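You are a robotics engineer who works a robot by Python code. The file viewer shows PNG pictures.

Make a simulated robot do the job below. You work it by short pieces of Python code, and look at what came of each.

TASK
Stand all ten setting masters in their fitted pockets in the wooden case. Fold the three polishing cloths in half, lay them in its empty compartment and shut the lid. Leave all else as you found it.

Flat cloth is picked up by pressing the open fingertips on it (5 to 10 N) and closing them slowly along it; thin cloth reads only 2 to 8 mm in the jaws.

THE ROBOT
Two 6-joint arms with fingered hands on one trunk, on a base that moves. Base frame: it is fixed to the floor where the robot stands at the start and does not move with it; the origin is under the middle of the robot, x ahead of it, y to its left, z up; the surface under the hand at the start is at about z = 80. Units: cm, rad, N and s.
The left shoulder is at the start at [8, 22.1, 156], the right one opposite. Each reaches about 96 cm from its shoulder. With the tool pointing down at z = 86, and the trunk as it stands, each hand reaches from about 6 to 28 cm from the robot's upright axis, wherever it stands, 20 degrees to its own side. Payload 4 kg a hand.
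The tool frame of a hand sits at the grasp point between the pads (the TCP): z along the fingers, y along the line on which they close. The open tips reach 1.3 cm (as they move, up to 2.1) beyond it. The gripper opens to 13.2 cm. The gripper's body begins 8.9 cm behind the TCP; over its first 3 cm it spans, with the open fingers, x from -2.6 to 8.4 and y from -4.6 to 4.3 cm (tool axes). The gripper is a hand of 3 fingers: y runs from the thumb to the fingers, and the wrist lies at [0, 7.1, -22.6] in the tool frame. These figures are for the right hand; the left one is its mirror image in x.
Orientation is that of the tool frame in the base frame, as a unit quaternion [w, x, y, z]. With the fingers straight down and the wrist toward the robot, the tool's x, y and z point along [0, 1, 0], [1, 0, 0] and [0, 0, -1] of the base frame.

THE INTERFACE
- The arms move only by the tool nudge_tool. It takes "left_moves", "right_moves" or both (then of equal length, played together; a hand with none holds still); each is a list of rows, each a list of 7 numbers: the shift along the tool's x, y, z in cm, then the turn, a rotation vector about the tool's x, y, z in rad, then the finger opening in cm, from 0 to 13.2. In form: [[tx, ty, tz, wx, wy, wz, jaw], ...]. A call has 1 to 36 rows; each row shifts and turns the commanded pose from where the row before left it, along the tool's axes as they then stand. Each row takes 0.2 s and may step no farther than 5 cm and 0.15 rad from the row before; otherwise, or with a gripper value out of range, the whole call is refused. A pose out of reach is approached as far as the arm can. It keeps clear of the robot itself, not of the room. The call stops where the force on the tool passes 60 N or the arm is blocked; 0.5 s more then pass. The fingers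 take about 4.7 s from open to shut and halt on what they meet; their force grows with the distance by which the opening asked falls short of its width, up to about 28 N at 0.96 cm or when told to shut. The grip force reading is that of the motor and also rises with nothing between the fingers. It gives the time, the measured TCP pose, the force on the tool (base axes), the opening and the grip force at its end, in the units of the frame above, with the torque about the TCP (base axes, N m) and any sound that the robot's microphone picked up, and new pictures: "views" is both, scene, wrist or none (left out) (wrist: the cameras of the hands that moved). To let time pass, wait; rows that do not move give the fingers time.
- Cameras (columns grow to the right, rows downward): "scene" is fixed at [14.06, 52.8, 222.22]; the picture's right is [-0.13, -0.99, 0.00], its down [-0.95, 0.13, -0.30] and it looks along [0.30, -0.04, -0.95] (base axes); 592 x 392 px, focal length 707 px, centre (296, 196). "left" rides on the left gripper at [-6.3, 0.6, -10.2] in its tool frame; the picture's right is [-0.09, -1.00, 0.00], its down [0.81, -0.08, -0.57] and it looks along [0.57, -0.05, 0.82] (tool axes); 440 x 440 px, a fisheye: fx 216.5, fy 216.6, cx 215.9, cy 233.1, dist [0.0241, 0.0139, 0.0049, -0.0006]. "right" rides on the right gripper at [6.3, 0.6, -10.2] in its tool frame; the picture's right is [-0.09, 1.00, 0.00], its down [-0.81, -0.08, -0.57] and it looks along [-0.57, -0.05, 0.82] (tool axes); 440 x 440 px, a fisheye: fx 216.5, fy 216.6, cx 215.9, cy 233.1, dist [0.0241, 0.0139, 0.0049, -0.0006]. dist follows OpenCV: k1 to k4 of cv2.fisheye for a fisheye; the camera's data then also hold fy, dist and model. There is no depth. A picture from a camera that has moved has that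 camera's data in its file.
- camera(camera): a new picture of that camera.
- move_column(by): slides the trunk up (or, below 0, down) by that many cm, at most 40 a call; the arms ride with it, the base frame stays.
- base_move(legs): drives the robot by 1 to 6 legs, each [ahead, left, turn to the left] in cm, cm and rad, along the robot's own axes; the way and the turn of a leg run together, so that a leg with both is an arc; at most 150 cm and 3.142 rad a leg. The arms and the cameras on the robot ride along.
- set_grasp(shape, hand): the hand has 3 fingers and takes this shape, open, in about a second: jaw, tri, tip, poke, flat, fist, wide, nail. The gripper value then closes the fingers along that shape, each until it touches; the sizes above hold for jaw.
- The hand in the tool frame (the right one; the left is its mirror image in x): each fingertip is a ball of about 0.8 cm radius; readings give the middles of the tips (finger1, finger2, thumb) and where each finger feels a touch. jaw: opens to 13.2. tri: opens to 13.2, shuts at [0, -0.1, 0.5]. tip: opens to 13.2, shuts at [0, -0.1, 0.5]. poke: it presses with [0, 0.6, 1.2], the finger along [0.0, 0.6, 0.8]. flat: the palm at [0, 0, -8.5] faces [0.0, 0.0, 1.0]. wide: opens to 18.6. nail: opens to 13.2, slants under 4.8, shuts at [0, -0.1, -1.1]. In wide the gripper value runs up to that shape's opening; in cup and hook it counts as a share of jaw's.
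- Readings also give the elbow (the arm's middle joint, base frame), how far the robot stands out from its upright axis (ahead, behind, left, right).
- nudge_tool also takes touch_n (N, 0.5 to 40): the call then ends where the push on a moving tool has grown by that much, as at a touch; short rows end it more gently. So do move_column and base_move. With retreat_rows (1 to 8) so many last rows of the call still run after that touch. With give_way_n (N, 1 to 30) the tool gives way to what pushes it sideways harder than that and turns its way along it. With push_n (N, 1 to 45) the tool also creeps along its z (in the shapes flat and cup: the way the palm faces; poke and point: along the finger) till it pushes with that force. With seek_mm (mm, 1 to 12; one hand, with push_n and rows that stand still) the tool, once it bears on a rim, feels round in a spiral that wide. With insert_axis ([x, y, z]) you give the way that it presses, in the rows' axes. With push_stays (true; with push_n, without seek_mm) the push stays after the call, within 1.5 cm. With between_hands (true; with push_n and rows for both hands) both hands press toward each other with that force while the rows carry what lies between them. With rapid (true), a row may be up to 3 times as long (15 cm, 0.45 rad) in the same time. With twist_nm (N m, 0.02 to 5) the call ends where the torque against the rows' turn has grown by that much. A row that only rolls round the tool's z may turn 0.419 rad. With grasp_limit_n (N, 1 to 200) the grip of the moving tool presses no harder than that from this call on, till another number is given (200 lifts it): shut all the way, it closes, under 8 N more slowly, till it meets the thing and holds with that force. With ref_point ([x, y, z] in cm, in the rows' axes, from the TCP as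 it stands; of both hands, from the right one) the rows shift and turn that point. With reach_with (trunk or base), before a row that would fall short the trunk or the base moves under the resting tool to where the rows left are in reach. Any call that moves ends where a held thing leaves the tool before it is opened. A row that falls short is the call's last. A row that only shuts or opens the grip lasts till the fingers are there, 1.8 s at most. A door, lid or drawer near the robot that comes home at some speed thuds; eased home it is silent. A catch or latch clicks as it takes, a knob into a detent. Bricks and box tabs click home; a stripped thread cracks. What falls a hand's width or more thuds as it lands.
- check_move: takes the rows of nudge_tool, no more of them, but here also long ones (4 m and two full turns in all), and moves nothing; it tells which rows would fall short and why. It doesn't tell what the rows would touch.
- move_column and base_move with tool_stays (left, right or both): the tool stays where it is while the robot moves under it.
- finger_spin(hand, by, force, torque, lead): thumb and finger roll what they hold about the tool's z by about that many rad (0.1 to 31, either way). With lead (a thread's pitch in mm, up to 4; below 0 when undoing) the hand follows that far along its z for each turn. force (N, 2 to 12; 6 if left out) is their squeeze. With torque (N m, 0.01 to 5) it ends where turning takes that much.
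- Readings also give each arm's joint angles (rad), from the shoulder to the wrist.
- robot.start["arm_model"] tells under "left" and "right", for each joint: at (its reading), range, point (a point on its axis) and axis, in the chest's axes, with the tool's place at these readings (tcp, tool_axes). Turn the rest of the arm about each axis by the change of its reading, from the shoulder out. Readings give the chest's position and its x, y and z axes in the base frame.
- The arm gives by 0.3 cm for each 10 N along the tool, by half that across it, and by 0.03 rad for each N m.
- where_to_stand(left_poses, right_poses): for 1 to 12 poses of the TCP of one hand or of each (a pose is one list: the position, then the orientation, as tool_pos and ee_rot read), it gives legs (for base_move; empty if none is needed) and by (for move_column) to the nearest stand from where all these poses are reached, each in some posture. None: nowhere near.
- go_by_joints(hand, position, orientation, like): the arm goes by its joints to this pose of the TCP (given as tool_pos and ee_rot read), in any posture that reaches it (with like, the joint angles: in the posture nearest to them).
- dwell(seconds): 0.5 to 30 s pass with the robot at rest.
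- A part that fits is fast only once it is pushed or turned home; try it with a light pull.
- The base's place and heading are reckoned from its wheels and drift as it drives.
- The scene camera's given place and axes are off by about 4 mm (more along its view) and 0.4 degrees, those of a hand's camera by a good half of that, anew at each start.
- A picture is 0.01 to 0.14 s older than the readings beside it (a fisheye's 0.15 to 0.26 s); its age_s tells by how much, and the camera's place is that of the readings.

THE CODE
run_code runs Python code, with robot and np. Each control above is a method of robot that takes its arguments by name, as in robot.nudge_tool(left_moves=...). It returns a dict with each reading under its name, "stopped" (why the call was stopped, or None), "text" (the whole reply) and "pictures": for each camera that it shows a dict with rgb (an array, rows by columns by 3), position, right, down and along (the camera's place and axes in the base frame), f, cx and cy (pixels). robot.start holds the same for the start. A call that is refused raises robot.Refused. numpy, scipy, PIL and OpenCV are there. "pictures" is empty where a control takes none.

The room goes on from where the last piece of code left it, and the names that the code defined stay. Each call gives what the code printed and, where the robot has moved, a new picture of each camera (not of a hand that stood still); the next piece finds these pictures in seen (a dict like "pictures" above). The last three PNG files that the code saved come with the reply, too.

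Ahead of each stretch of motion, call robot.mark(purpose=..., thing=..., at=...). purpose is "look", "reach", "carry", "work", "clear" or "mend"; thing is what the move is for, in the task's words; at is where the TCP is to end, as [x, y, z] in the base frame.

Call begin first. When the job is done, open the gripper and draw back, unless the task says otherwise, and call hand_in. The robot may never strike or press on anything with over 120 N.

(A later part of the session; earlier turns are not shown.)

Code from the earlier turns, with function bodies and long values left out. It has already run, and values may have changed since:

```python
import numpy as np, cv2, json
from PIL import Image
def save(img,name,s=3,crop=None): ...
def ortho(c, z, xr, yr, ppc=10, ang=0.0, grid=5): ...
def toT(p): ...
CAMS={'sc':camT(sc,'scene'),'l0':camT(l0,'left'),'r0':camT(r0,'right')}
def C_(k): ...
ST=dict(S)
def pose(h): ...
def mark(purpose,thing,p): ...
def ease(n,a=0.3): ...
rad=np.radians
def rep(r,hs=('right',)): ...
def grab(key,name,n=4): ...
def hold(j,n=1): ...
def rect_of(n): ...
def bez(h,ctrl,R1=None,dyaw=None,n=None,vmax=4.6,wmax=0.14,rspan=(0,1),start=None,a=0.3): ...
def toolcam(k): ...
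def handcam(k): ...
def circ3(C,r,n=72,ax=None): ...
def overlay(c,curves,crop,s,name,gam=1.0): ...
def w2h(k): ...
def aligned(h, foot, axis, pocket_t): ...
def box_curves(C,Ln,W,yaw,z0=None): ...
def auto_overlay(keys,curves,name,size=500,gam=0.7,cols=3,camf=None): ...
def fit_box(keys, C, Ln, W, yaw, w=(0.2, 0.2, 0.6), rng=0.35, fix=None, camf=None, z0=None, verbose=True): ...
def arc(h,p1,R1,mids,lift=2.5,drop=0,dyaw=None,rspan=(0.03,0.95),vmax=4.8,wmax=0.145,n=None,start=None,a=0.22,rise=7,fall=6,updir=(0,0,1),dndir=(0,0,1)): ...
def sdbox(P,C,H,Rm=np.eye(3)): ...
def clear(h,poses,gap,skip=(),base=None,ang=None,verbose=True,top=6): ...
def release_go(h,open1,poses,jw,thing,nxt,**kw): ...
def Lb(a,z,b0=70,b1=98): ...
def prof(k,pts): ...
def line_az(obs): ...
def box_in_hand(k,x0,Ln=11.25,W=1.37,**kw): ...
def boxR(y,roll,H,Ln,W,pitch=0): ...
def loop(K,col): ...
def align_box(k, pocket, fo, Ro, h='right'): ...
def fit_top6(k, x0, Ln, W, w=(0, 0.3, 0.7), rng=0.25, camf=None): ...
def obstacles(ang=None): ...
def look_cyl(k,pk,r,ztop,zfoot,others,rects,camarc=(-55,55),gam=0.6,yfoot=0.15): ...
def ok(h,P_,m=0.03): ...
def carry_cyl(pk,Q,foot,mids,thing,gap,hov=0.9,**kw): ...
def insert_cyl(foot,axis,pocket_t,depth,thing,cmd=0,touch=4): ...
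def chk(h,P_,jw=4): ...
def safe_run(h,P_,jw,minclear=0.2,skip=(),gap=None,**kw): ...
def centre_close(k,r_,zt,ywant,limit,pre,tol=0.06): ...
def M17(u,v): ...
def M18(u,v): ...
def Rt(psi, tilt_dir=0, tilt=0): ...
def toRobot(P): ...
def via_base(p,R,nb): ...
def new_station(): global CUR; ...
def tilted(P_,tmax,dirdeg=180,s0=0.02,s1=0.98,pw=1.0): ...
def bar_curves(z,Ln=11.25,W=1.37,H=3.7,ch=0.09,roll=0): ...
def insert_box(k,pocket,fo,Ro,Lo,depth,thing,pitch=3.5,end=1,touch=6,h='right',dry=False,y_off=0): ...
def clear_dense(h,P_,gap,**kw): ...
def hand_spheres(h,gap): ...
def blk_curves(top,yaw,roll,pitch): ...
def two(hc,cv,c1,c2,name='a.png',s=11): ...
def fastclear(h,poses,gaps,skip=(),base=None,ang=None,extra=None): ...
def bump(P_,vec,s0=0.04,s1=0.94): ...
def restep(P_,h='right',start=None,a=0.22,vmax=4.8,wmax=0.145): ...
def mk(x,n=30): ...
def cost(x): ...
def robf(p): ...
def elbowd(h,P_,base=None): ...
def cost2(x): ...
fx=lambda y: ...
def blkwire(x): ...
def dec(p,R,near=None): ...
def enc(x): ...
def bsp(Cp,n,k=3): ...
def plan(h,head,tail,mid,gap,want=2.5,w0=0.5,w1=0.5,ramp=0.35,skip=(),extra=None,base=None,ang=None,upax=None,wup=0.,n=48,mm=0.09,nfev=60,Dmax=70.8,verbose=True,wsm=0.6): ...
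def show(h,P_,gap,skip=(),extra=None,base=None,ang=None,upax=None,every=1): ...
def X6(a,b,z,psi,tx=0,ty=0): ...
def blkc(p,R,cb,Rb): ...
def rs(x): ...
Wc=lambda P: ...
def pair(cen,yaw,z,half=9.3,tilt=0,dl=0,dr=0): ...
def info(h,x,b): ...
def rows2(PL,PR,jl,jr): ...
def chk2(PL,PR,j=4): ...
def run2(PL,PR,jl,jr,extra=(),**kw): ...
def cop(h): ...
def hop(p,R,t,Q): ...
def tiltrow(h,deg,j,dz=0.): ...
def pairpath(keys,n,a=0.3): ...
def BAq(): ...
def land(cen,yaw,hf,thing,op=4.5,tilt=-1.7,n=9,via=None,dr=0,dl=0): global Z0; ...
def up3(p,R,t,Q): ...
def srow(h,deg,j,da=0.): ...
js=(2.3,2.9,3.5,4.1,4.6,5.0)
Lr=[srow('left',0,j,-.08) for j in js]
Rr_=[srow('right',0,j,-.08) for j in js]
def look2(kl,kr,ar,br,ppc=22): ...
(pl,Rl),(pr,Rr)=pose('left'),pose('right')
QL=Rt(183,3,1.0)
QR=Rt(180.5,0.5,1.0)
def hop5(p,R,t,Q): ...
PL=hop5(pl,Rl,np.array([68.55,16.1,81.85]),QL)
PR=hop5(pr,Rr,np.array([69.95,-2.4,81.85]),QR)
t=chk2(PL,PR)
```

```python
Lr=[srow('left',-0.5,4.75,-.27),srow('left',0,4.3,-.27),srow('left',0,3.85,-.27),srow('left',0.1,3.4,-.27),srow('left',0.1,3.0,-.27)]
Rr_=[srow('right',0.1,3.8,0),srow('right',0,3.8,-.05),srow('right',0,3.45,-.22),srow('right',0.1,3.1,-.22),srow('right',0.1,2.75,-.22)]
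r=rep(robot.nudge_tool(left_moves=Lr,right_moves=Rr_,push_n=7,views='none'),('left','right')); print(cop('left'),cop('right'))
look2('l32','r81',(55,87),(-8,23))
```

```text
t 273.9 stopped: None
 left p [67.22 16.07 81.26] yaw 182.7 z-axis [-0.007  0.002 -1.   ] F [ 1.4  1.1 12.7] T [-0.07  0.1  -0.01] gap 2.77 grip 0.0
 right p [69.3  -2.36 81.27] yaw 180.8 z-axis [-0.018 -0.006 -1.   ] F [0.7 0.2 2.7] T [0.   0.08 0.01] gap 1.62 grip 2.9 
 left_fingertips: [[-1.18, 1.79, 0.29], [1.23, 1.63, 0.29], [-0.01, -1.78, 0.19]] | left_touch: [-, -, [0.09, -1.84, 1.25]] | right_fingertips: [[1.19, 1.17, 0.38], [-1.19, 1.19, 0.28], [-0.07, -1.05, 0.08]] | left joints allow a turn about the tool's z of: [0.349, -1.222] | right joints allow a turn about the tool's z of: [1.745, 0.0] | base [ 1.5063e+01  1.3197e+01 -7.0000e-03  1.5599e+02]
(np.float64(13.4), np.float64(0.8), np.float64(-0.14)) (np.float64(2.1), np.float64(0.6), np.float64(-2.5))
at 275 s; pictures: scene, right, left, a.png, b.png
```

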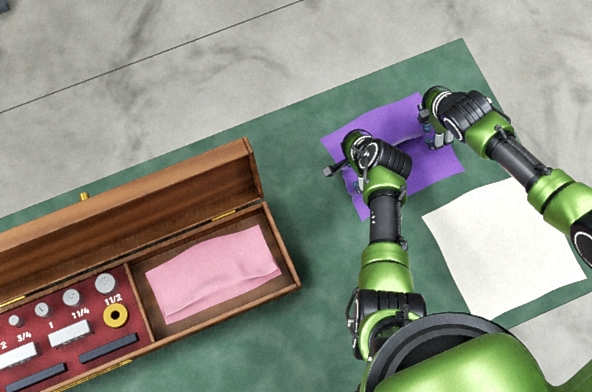

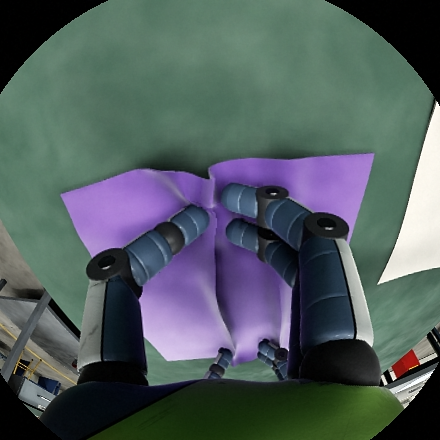

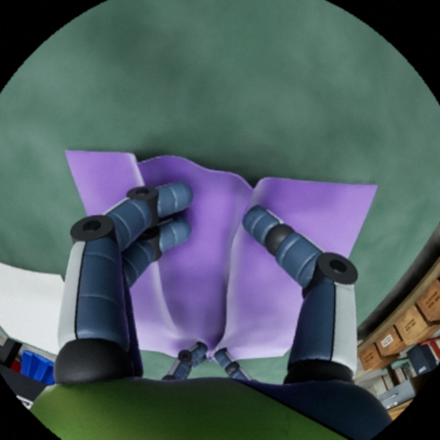

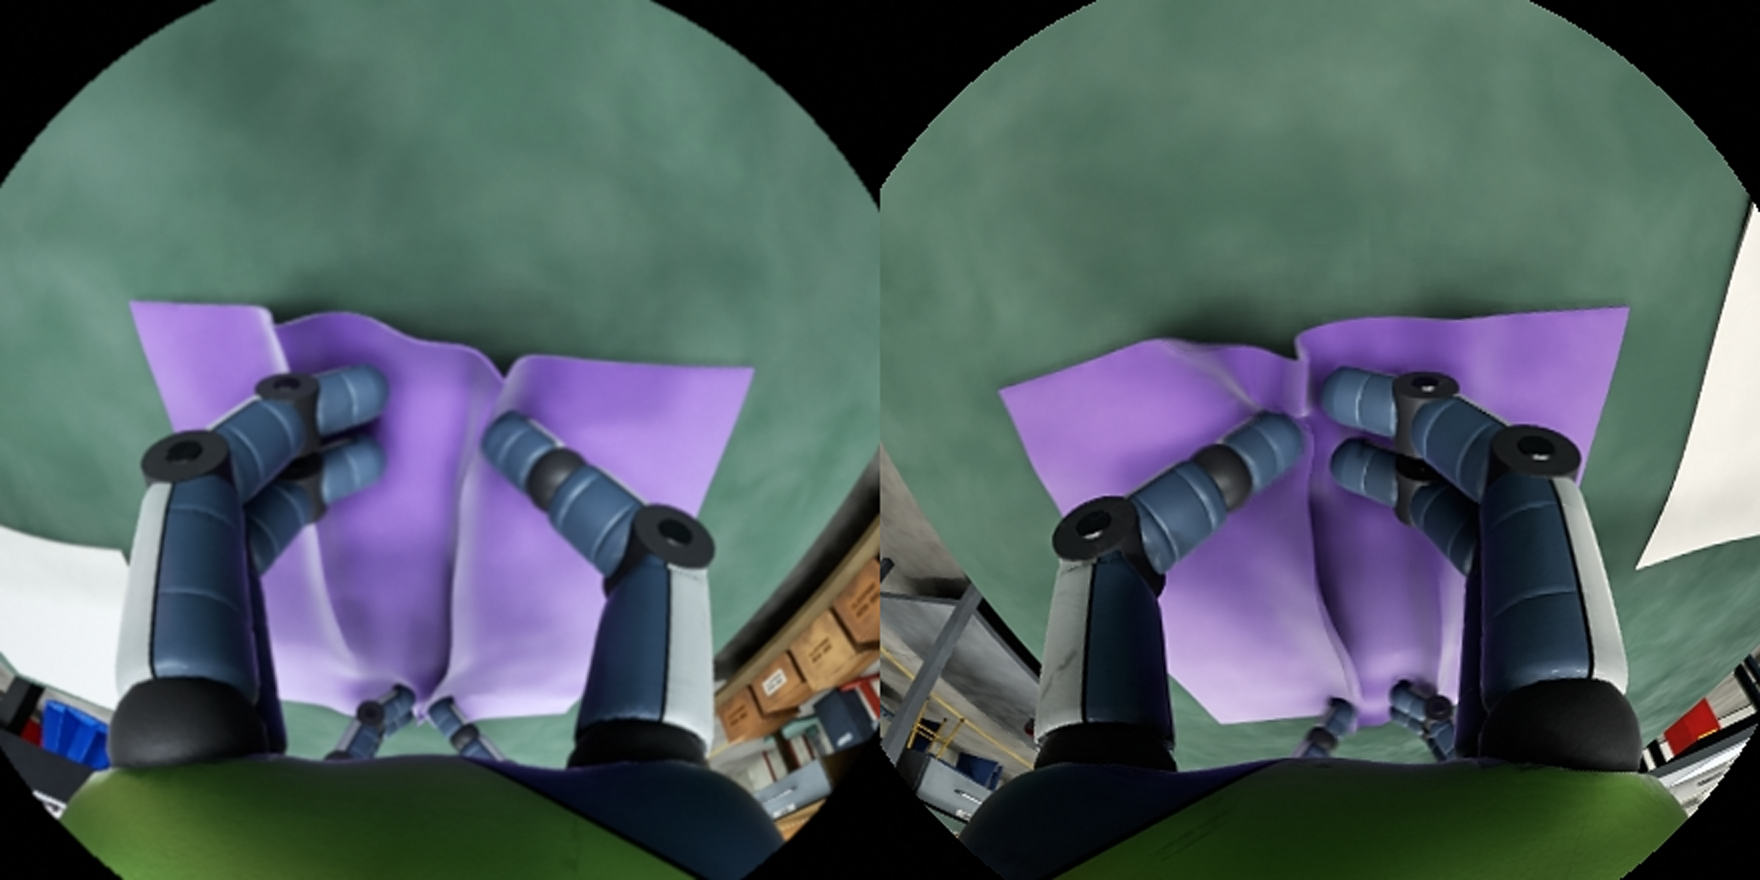

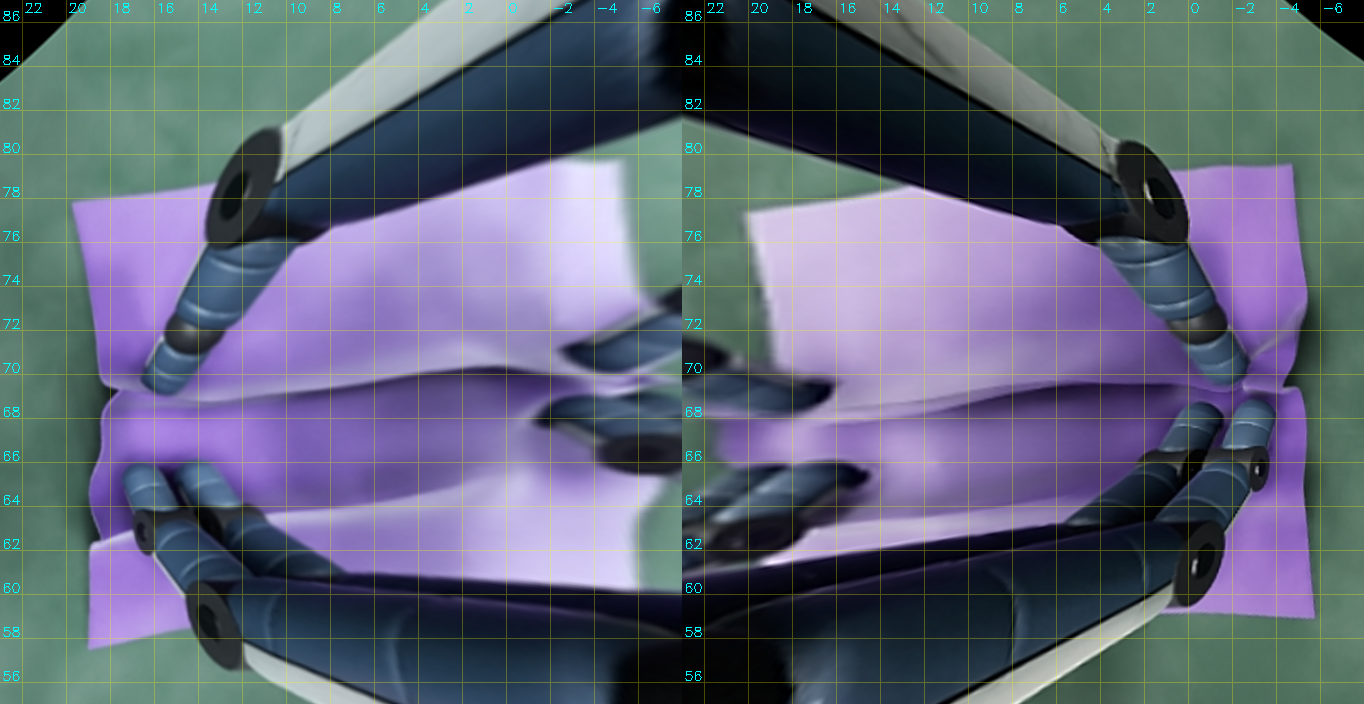

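```python
def zoom2(kl,kr,name='a.png',g=0.7):
    A=overlay(C_(kl),[],np.array([150,150,290,260]),6,None,g); B=overlay(C_(kr),[],np.array([150,150,290,260]),6,None,g)
    A2=overlay(C_(kl),[],np.array([170,325,240,380]),12,None,1.3); B2=overlay(C_(kr),[],np.array([205,325,275,380]),12,None,1.0)
    Image.fromarray(np.vstack([np.hstack([A,B]),np.hstack([A2,B2])])).save(name)
zoom2('l32','r81')
```

```text
at 275 s; pictures: a.png
```

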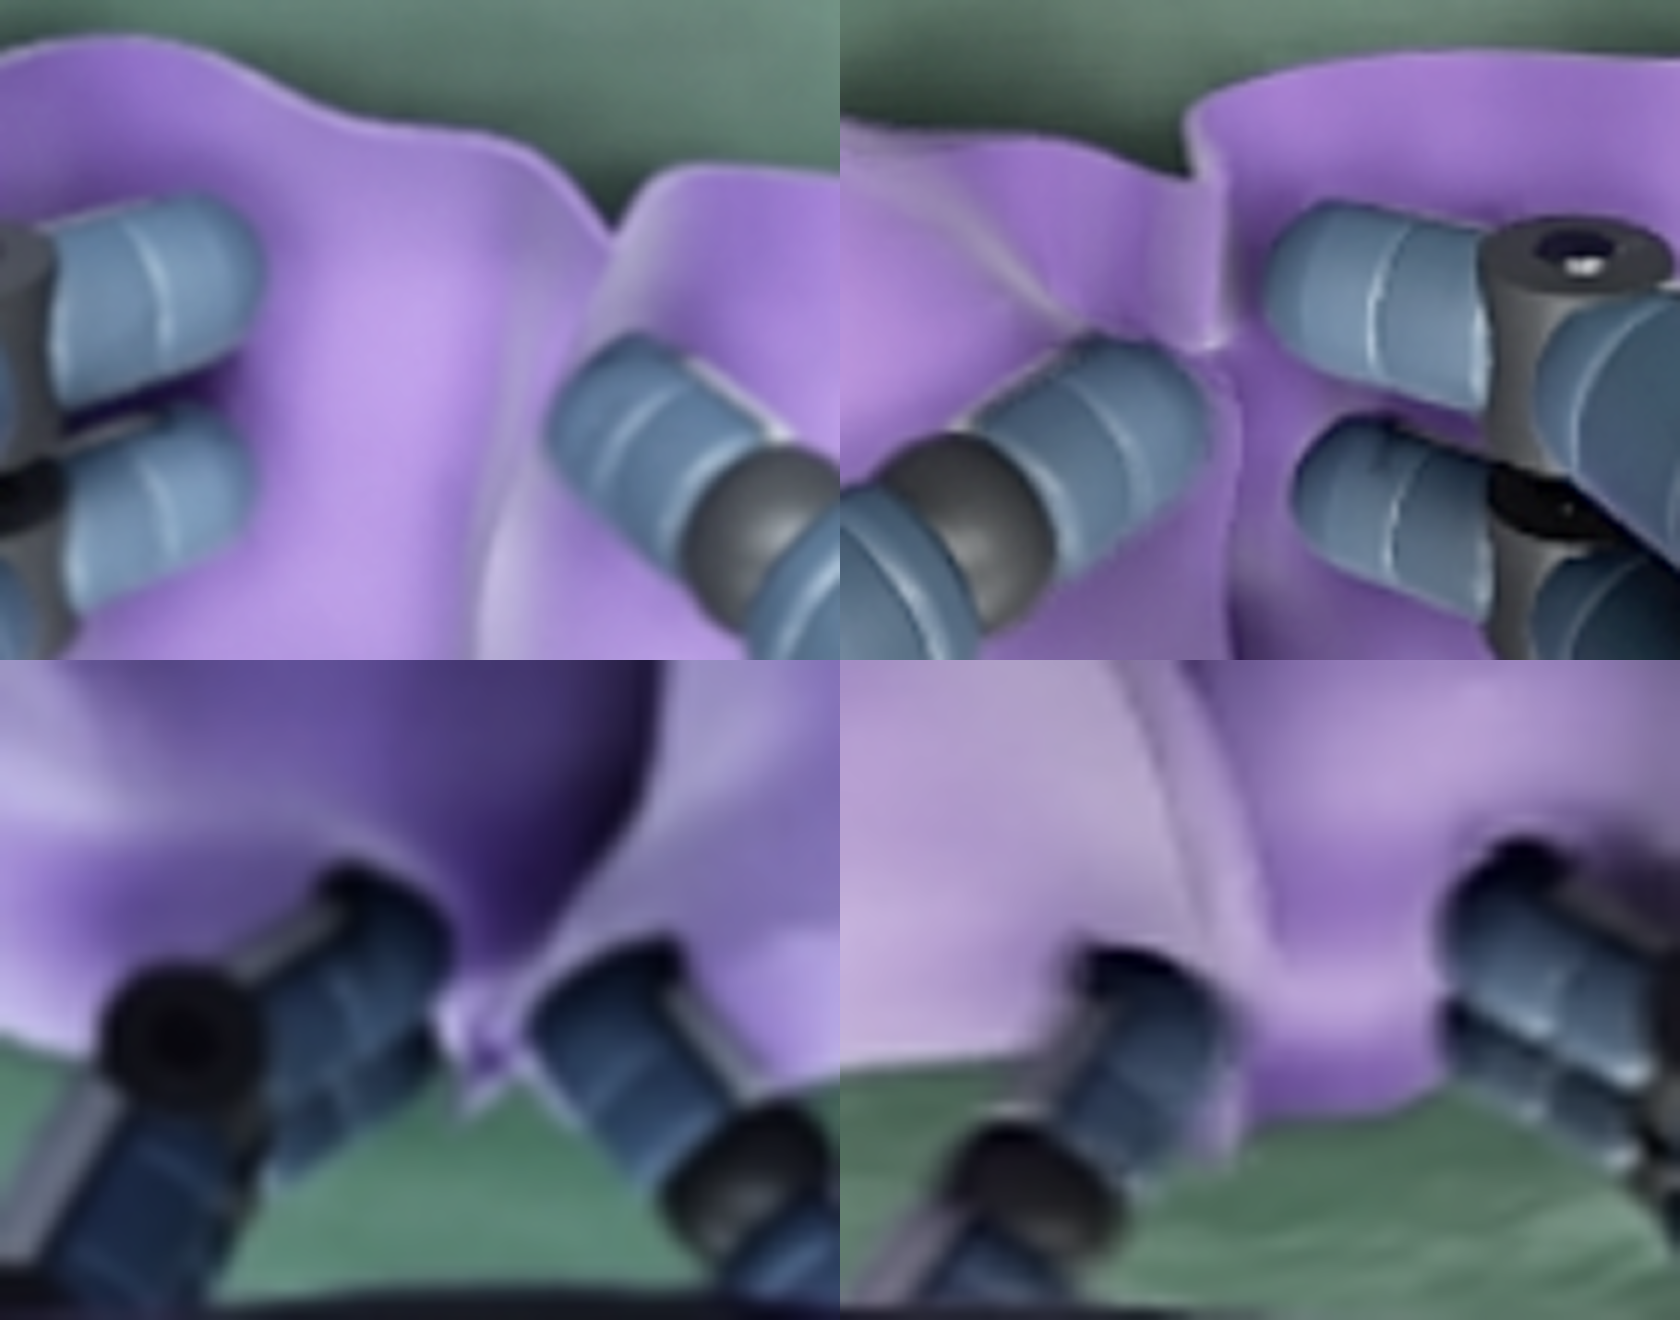

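```python
Lr=[srow('left',0.3,2.4,-.25),srow('left',0.3,1.9,-.25),srow('left',0.3,1.4,-.25),srow('left',0.3,0.8,-.1),srow('left',0,0),srow('left',0,0)]
Rr_=[srow('right',0.3,1.6,-.05),srow('right',0.3,1.6,-.05),srow('right',0.3,1.25,-.1),srow('right',0.3,0.8,-.05),srow('right',0,0),srow('right',0,0)]
r=rep(robot.nudge_tool(left_moves=Lr,right_moves=Rr_,push_n=7,grasp_limit_n=18,views='none'),('left','right')); print(cop('left'),cop('right'))
look2('l33','r82',(55,87),(-8,23)); zoom2('l33','r82','c.png')
```

```text
t 276.2 stopped: None
 left p [66.41 16.05 81.25] yaw 182.7 z-axis [-0.028  0.003 -1.   ] F [ 2.1 -0.2  7.8] T [-0.03  0.06  0.05] gap 1.38 grip 17.6
 right p [69.1  -2.36 81.21] yaw 180.5 z-axis [-0.038 -0.004 -0.999] F [-0.7  1.3  6. ] T [-0.01  0.05  0.  ] gap 1.1 grip 17.6 
 left_mean force: [2.02, 0.43, 7.36] | left_fingertips: [[-1.23, 0.91, 0.3], [1.15, 0.81, 0.2], [-0.03, -0.79, 0.0]] | right_mean force: [-1.01, 1.04, 5.43] | right_fingertips: [[1.21, 0.7, 0.19], [-1.25, 1.05, 0.3], [0.02, -0.77, 0.08]] | left joints allow a turn about the tool's z of: [0.349, -1.222] | right joints allow a turn about the tool's z of: [1.571, 0.0] | base [ 1.5053e+01  1.3200e+01 -7.0000e-03  1.5598e+02]
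(np.float64(8.5), np.float64(1.5), np.float64(0.17)) (np.float64(5.4), np.float64(-0.8), np.float64(-0.12))
at 276 s; pictures: scene, left, a.png, b.png, c.png
```

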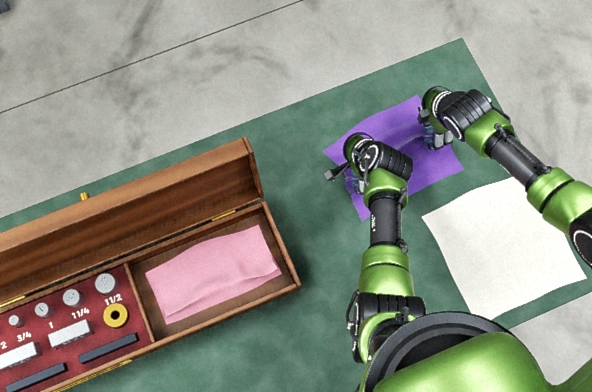

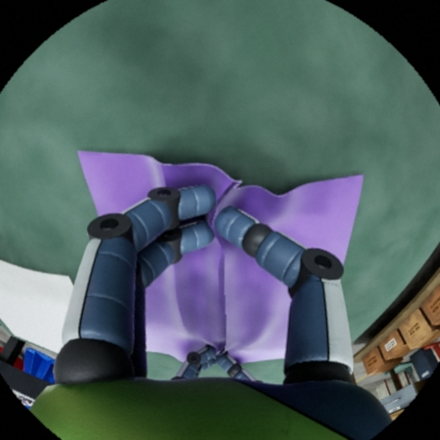

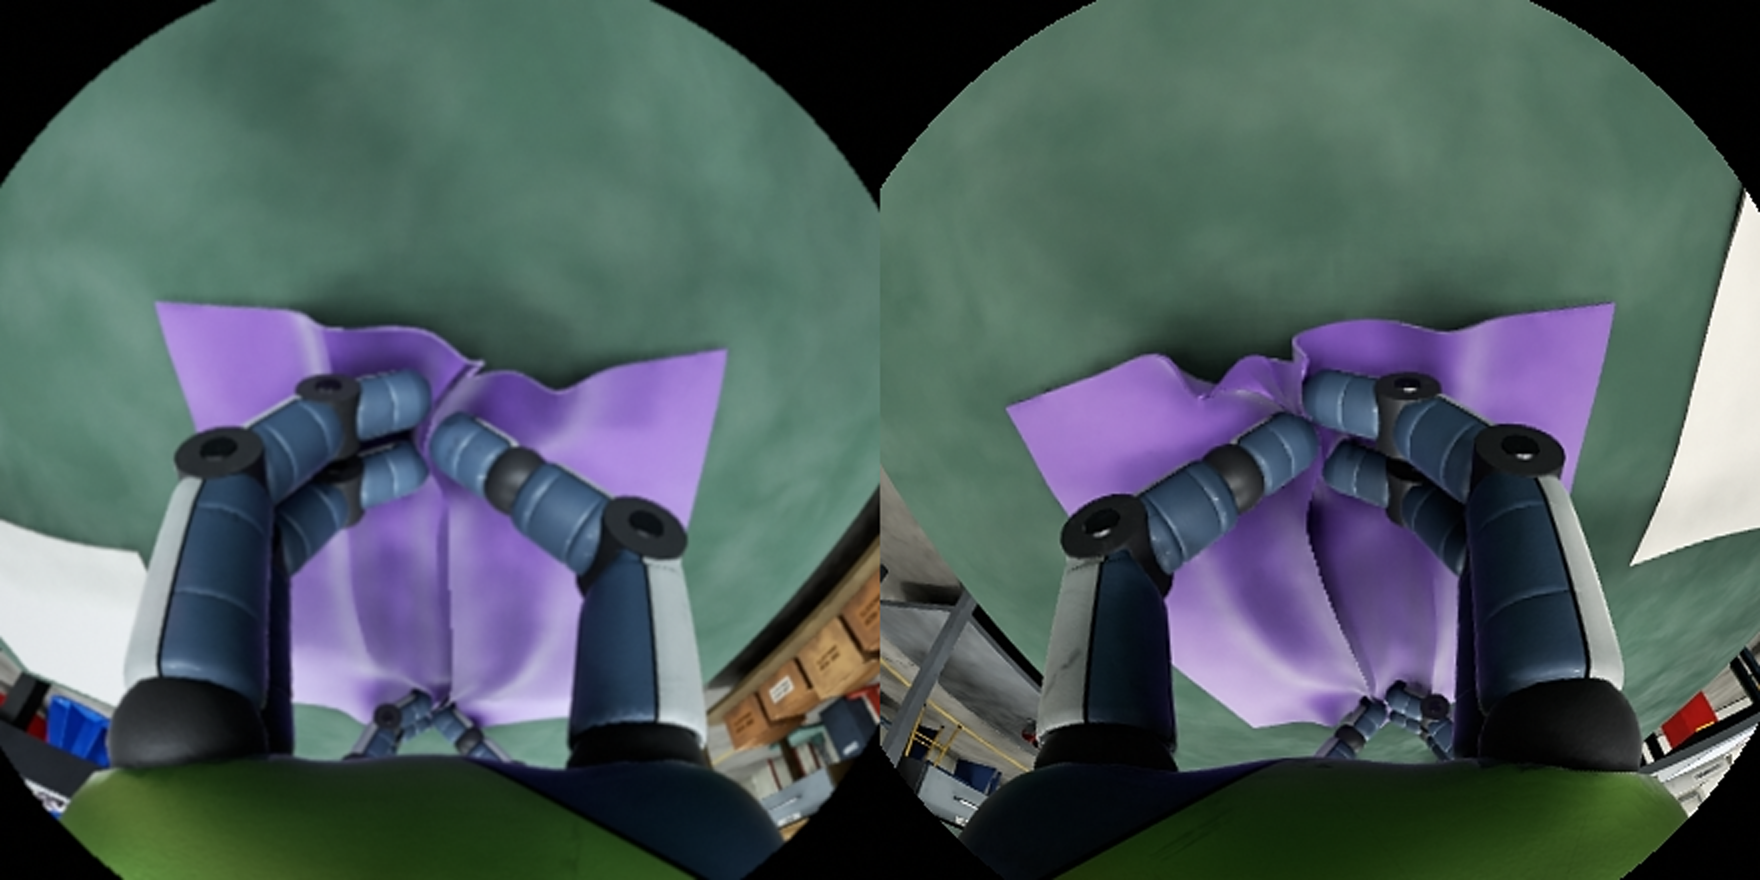

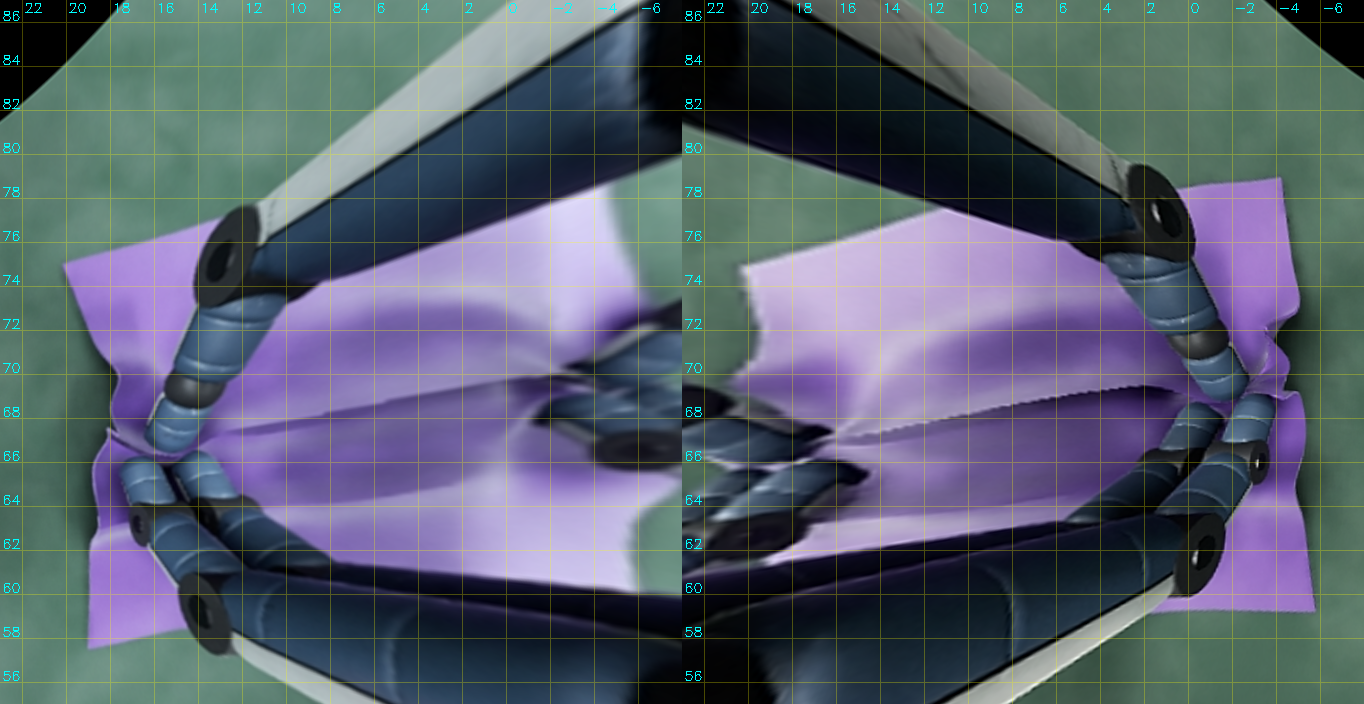

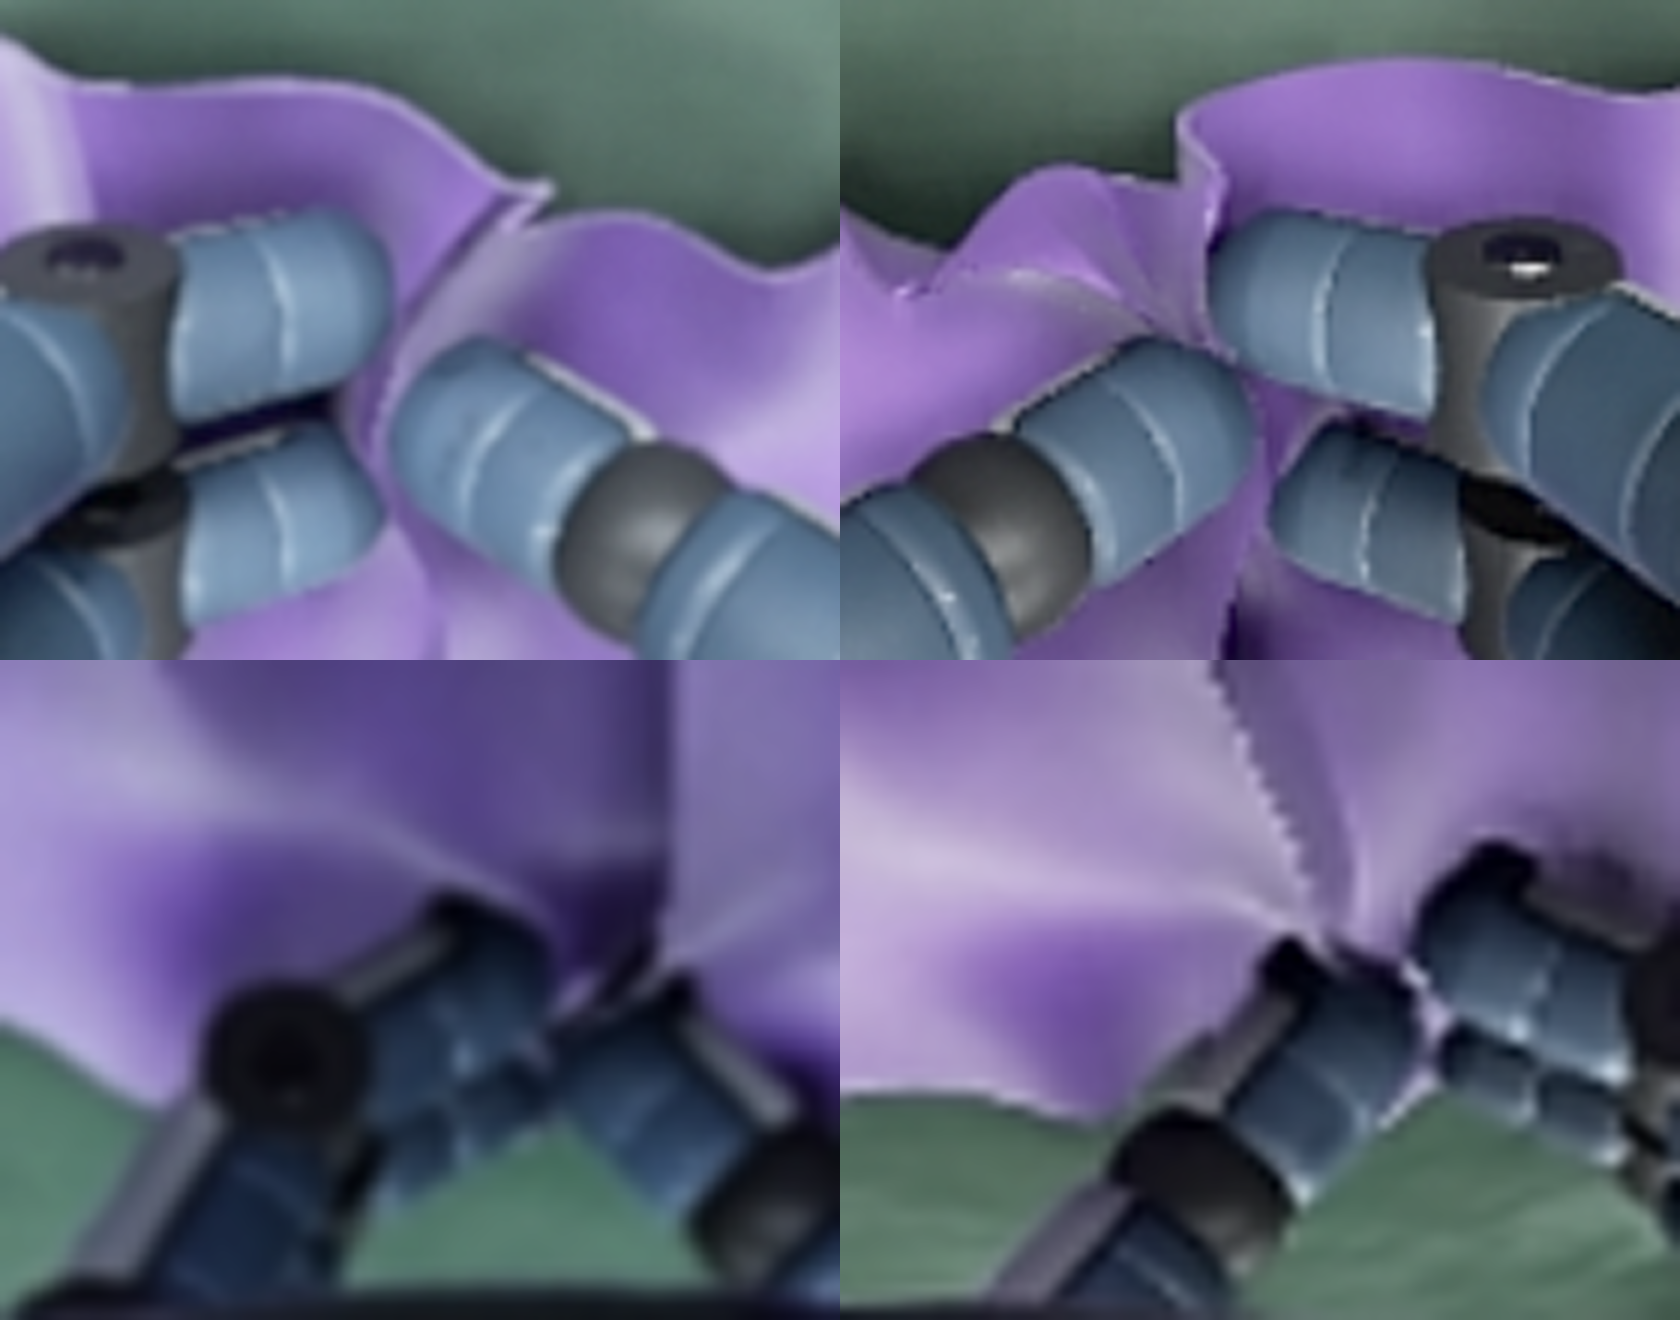

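```python
(pl,Rl),(pr,Rr)=pose('left'),pose('right')
zs=(0.4,1.0,1.8,2.7,3.5,4.0)
PL=[(pl+[0,0,z],Rl) for z in zs]; PR=[(pr+[0,0,z],Rr) for z in zs]
mark('work','purple polishing cloth',PR[-1][0]); run2(PL,PR,0,0)
look2('l34','r83',(55,87),(-8,23)); zoom2('l34','r83','b.png')
```

```text
t 278.1 stopped: None
 left p [66.18 16.17 84.8 ] yaw 182.7 z-axis [-0.034  0.004 -0.999] F [ 0.  -0.3 -1.3] T [-0.1  -0.05  0.01] gap 1.0 grip 18.0
 right p [69.07 -2.37 84.93] yaw 180.4 z-axis [-0.04  -0.003 -0.999] F [-0.   1.   0.1] T [-0.03  0.03 -0.02] gap 0.85 grip 17.6 
 left_fingertips: [[-1.23, 0.76, 0.24], [1.19, 0.83, 0.3], [-0.03, -0.7, 0.09]] | right_fingertips: [[1.18, 0.7, 0.32], [-1.22, 0.84, 0.33], [0.06, -0.6, 0.0]] | left joints allow a turn about the tool's z of: [0.349, -1.92] | right joints allow a turn about the tool's z of: [2.269, 0.0] | base [ 1.5053e+01  1.3200e+01 -7.0000e-03  1.5597e+02]
at 278 s; pictures: scene, right, left, a.png, b.png
```

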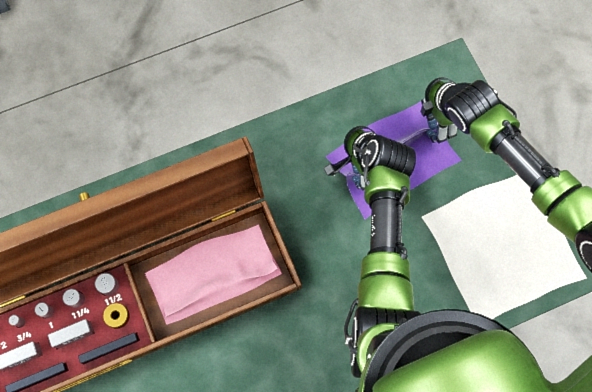

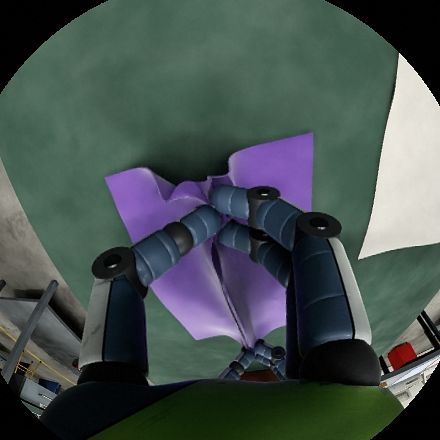

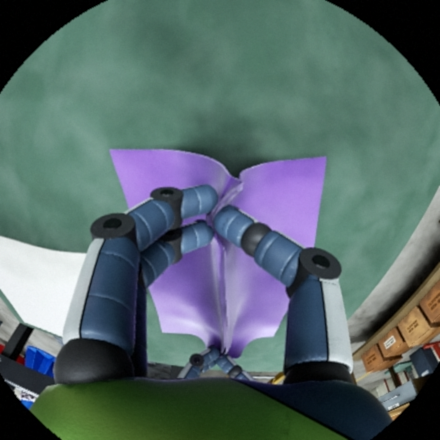

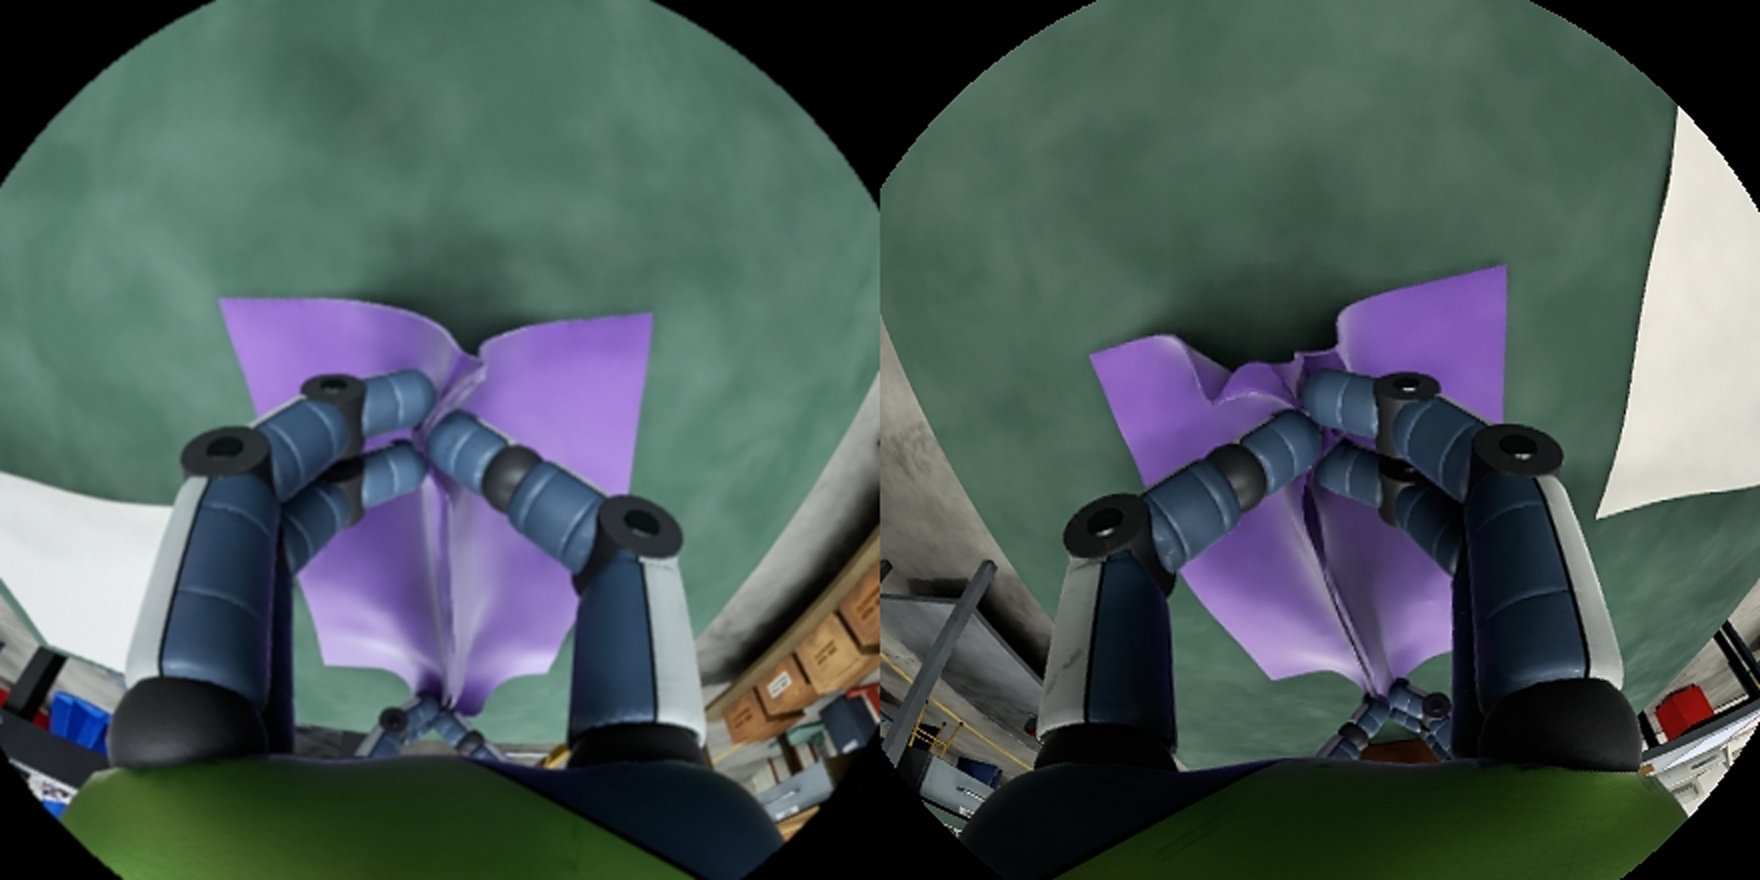

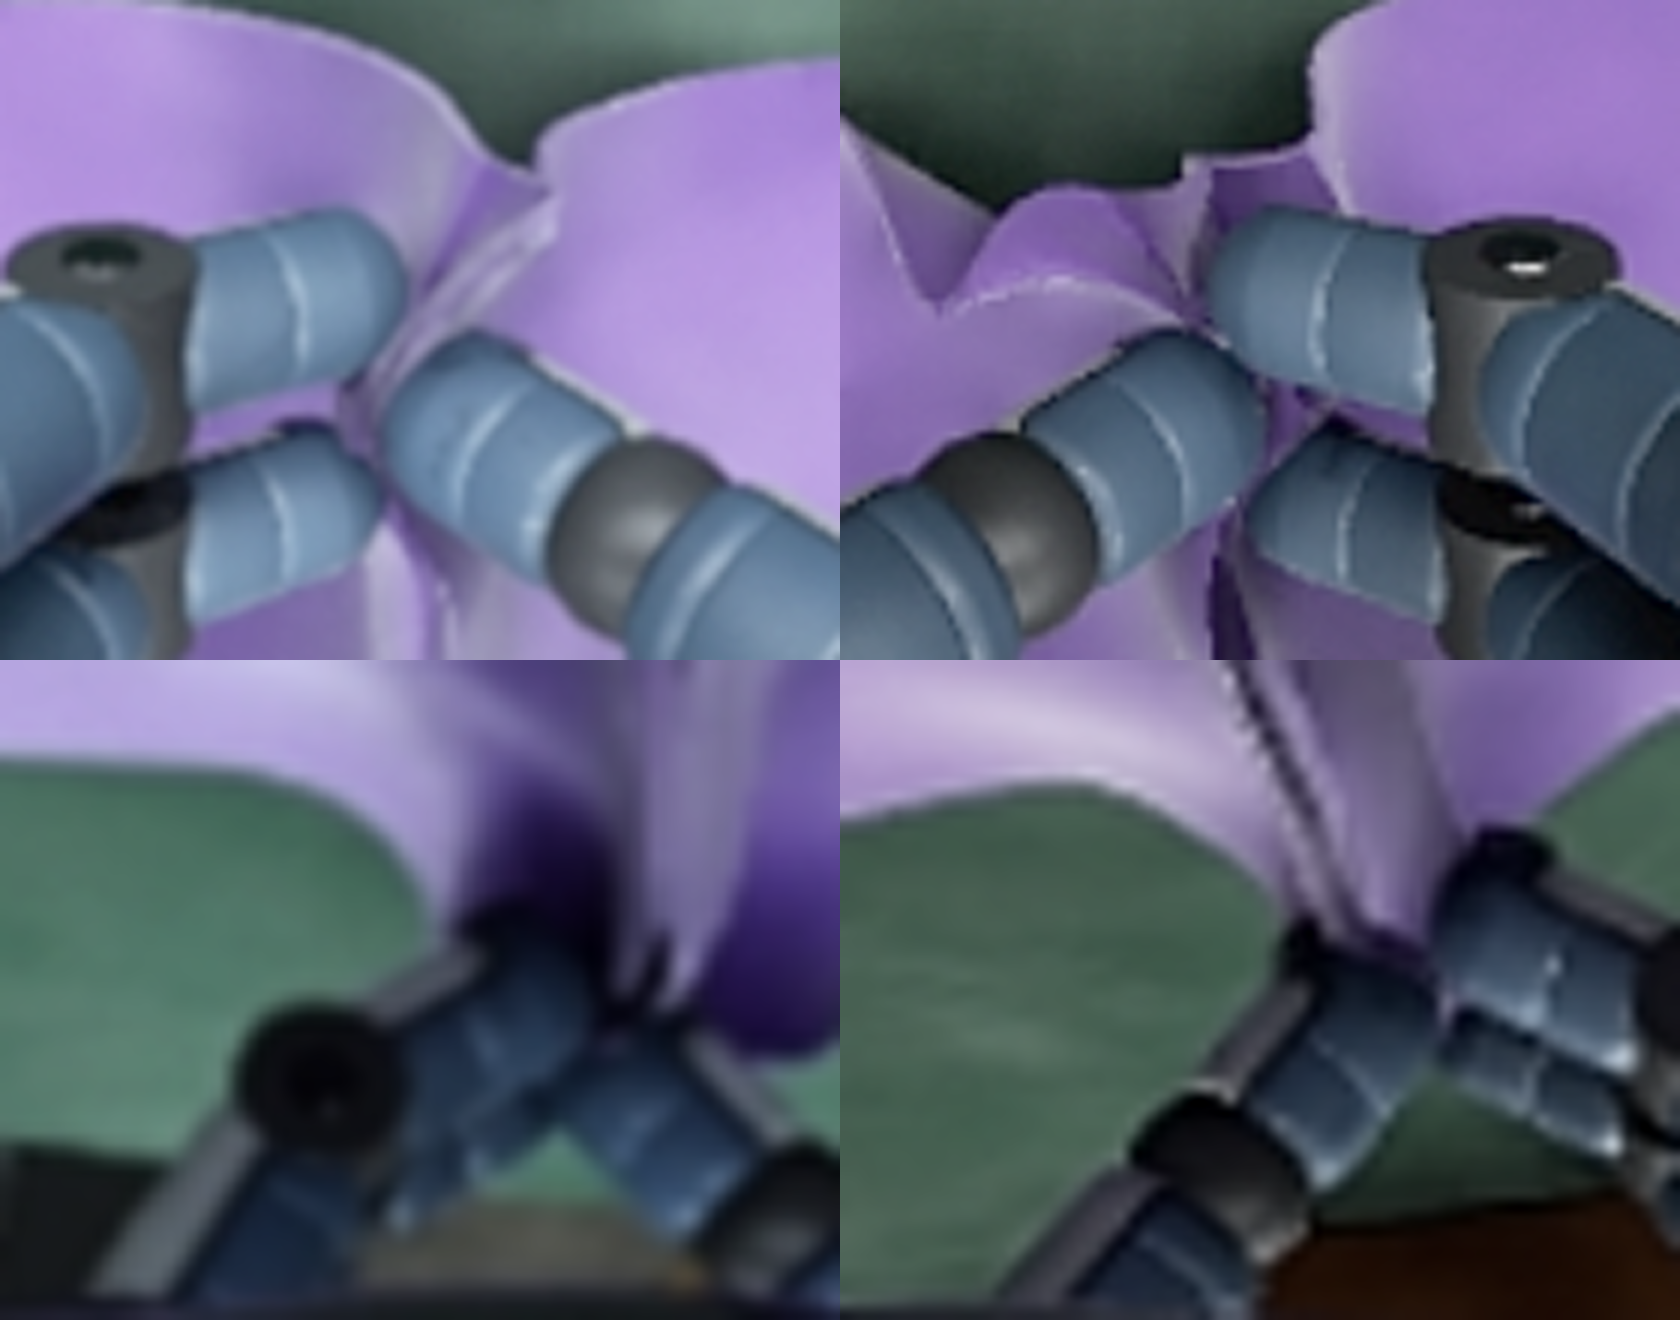

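```python
def pairpath2(keys,n,a=0.3):
    """keys: (centre, yaw of the line, yaw of the hands, tilt, half)"""
    out=[]
    for i,h in enumerate(('left','right')):
        X=[dec(*pose(h),180)]
        for c_,y_,yh,t_,h_ in keys:
            p=pair(c_,y_,c_[2],half=h_,tilt=t_)[i][0]; X.append(dec(p,Rt(180+yh,180+yh,t_),180))
        out.append(np.array(X))
    B=[bsp(X,200) for X in out]; s=np.r_[0,np.cumsum(np.linalg.norm(np.diff((B[0]+B[1])/2,axis=0),axis=1))]; t=ease(n,a)*s[-1]
    return [[enc(np.array([np.interp(x,s,b_[:,j]) for j in range(6)])) for x in t] for b_ in B]
pl,pr=pose('left')[0],pose('right')[0]; cen=(pl+pr)/2; hf=np.linalg.norm((pl-pr)[:2])/2; yw=-np.degrees(np.arctan2((pl-pr)[0],(pl-pr)[1])); print(cen,hf,yw)
PL,PR=pairpath2([(cen+[0,0.3,5],yw,0.5,-1,hf),(cen+[-0.5,1.5,10],yw*.6,0,1,hf-.03),(np.array([63,10.5,98.2]),0.5,0,5,hf-.05),(np.array([59,12,98.3]),0,0,6,hf-.05)],14,0.4)
print([x.min().round(2) for x in(fastclear('left',PL,1)[1],fastclear('right',PR,1)[1])],max(abs(np.linalg.norm(a[0]-b[0])/2-hf) for a,b in zip(PL,PR))); t=chk2(PL,PR); print(t[:130])
if t.startswith('every'):
    mark('work','purple polishing cloth',PR[-1][0]); run2(PL,PR,0,0)
    grab('r84','right'); grab('l35','left'); grab('s57','scene'); save(np.hstack([CAMS['l35']['rgb'],CAMS['r84']['rgb']]),'a.png',2)
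```

```text
[67.62552556  6.90236509 84.865     ] 9.383001918362805 8.836815147663925
[np.float64(0.41), np.float64(0.09)] 0.05185561136187289
every row is in reach / left fingertips at the last pose, as now bent (base frame): [[49.9, 36.9, 97.9], [50.6, 34.6, 97.9], [51.7
t 281.2 stopped: None
 left p [59.13 21.37 98.31] yaw 180.2 z-axis [ 0.1    0.001 -0.995] F [ 0.9  0.4 -1.2] T [-0.15  0.09  0.  ] gap 1.0 grip 17.8
 right p [59.05  2.64 98.39] yaw 180.1 z-axis [ 0.104 -0.004 -0.995] F [ 0.4  0.2 -0.1] T [0.09 0.06 0.03] gap 0.85 grip 18.0 
 left_fingertips: [[-1.23, 0.76, 0.24], [1.19, 0.83, 0.3], [-0.03, -0.7, 0.09]] | right_fingertips: [[1.18, 0.7, 0.32], [-1.22, 0.84, 0.33], [0.06, -0.6, 0.0]] | left joints allow a turn about the tool's z of: [0.175, -1.571] | right joints allow a turn about the tool's z of: [1.571, -0.175] | base [ 1.5053e+01  1.3200e+01 -7.0000e-03  1.5597e+02]
at 282 s; pictures: scene, right, left, a.png
```

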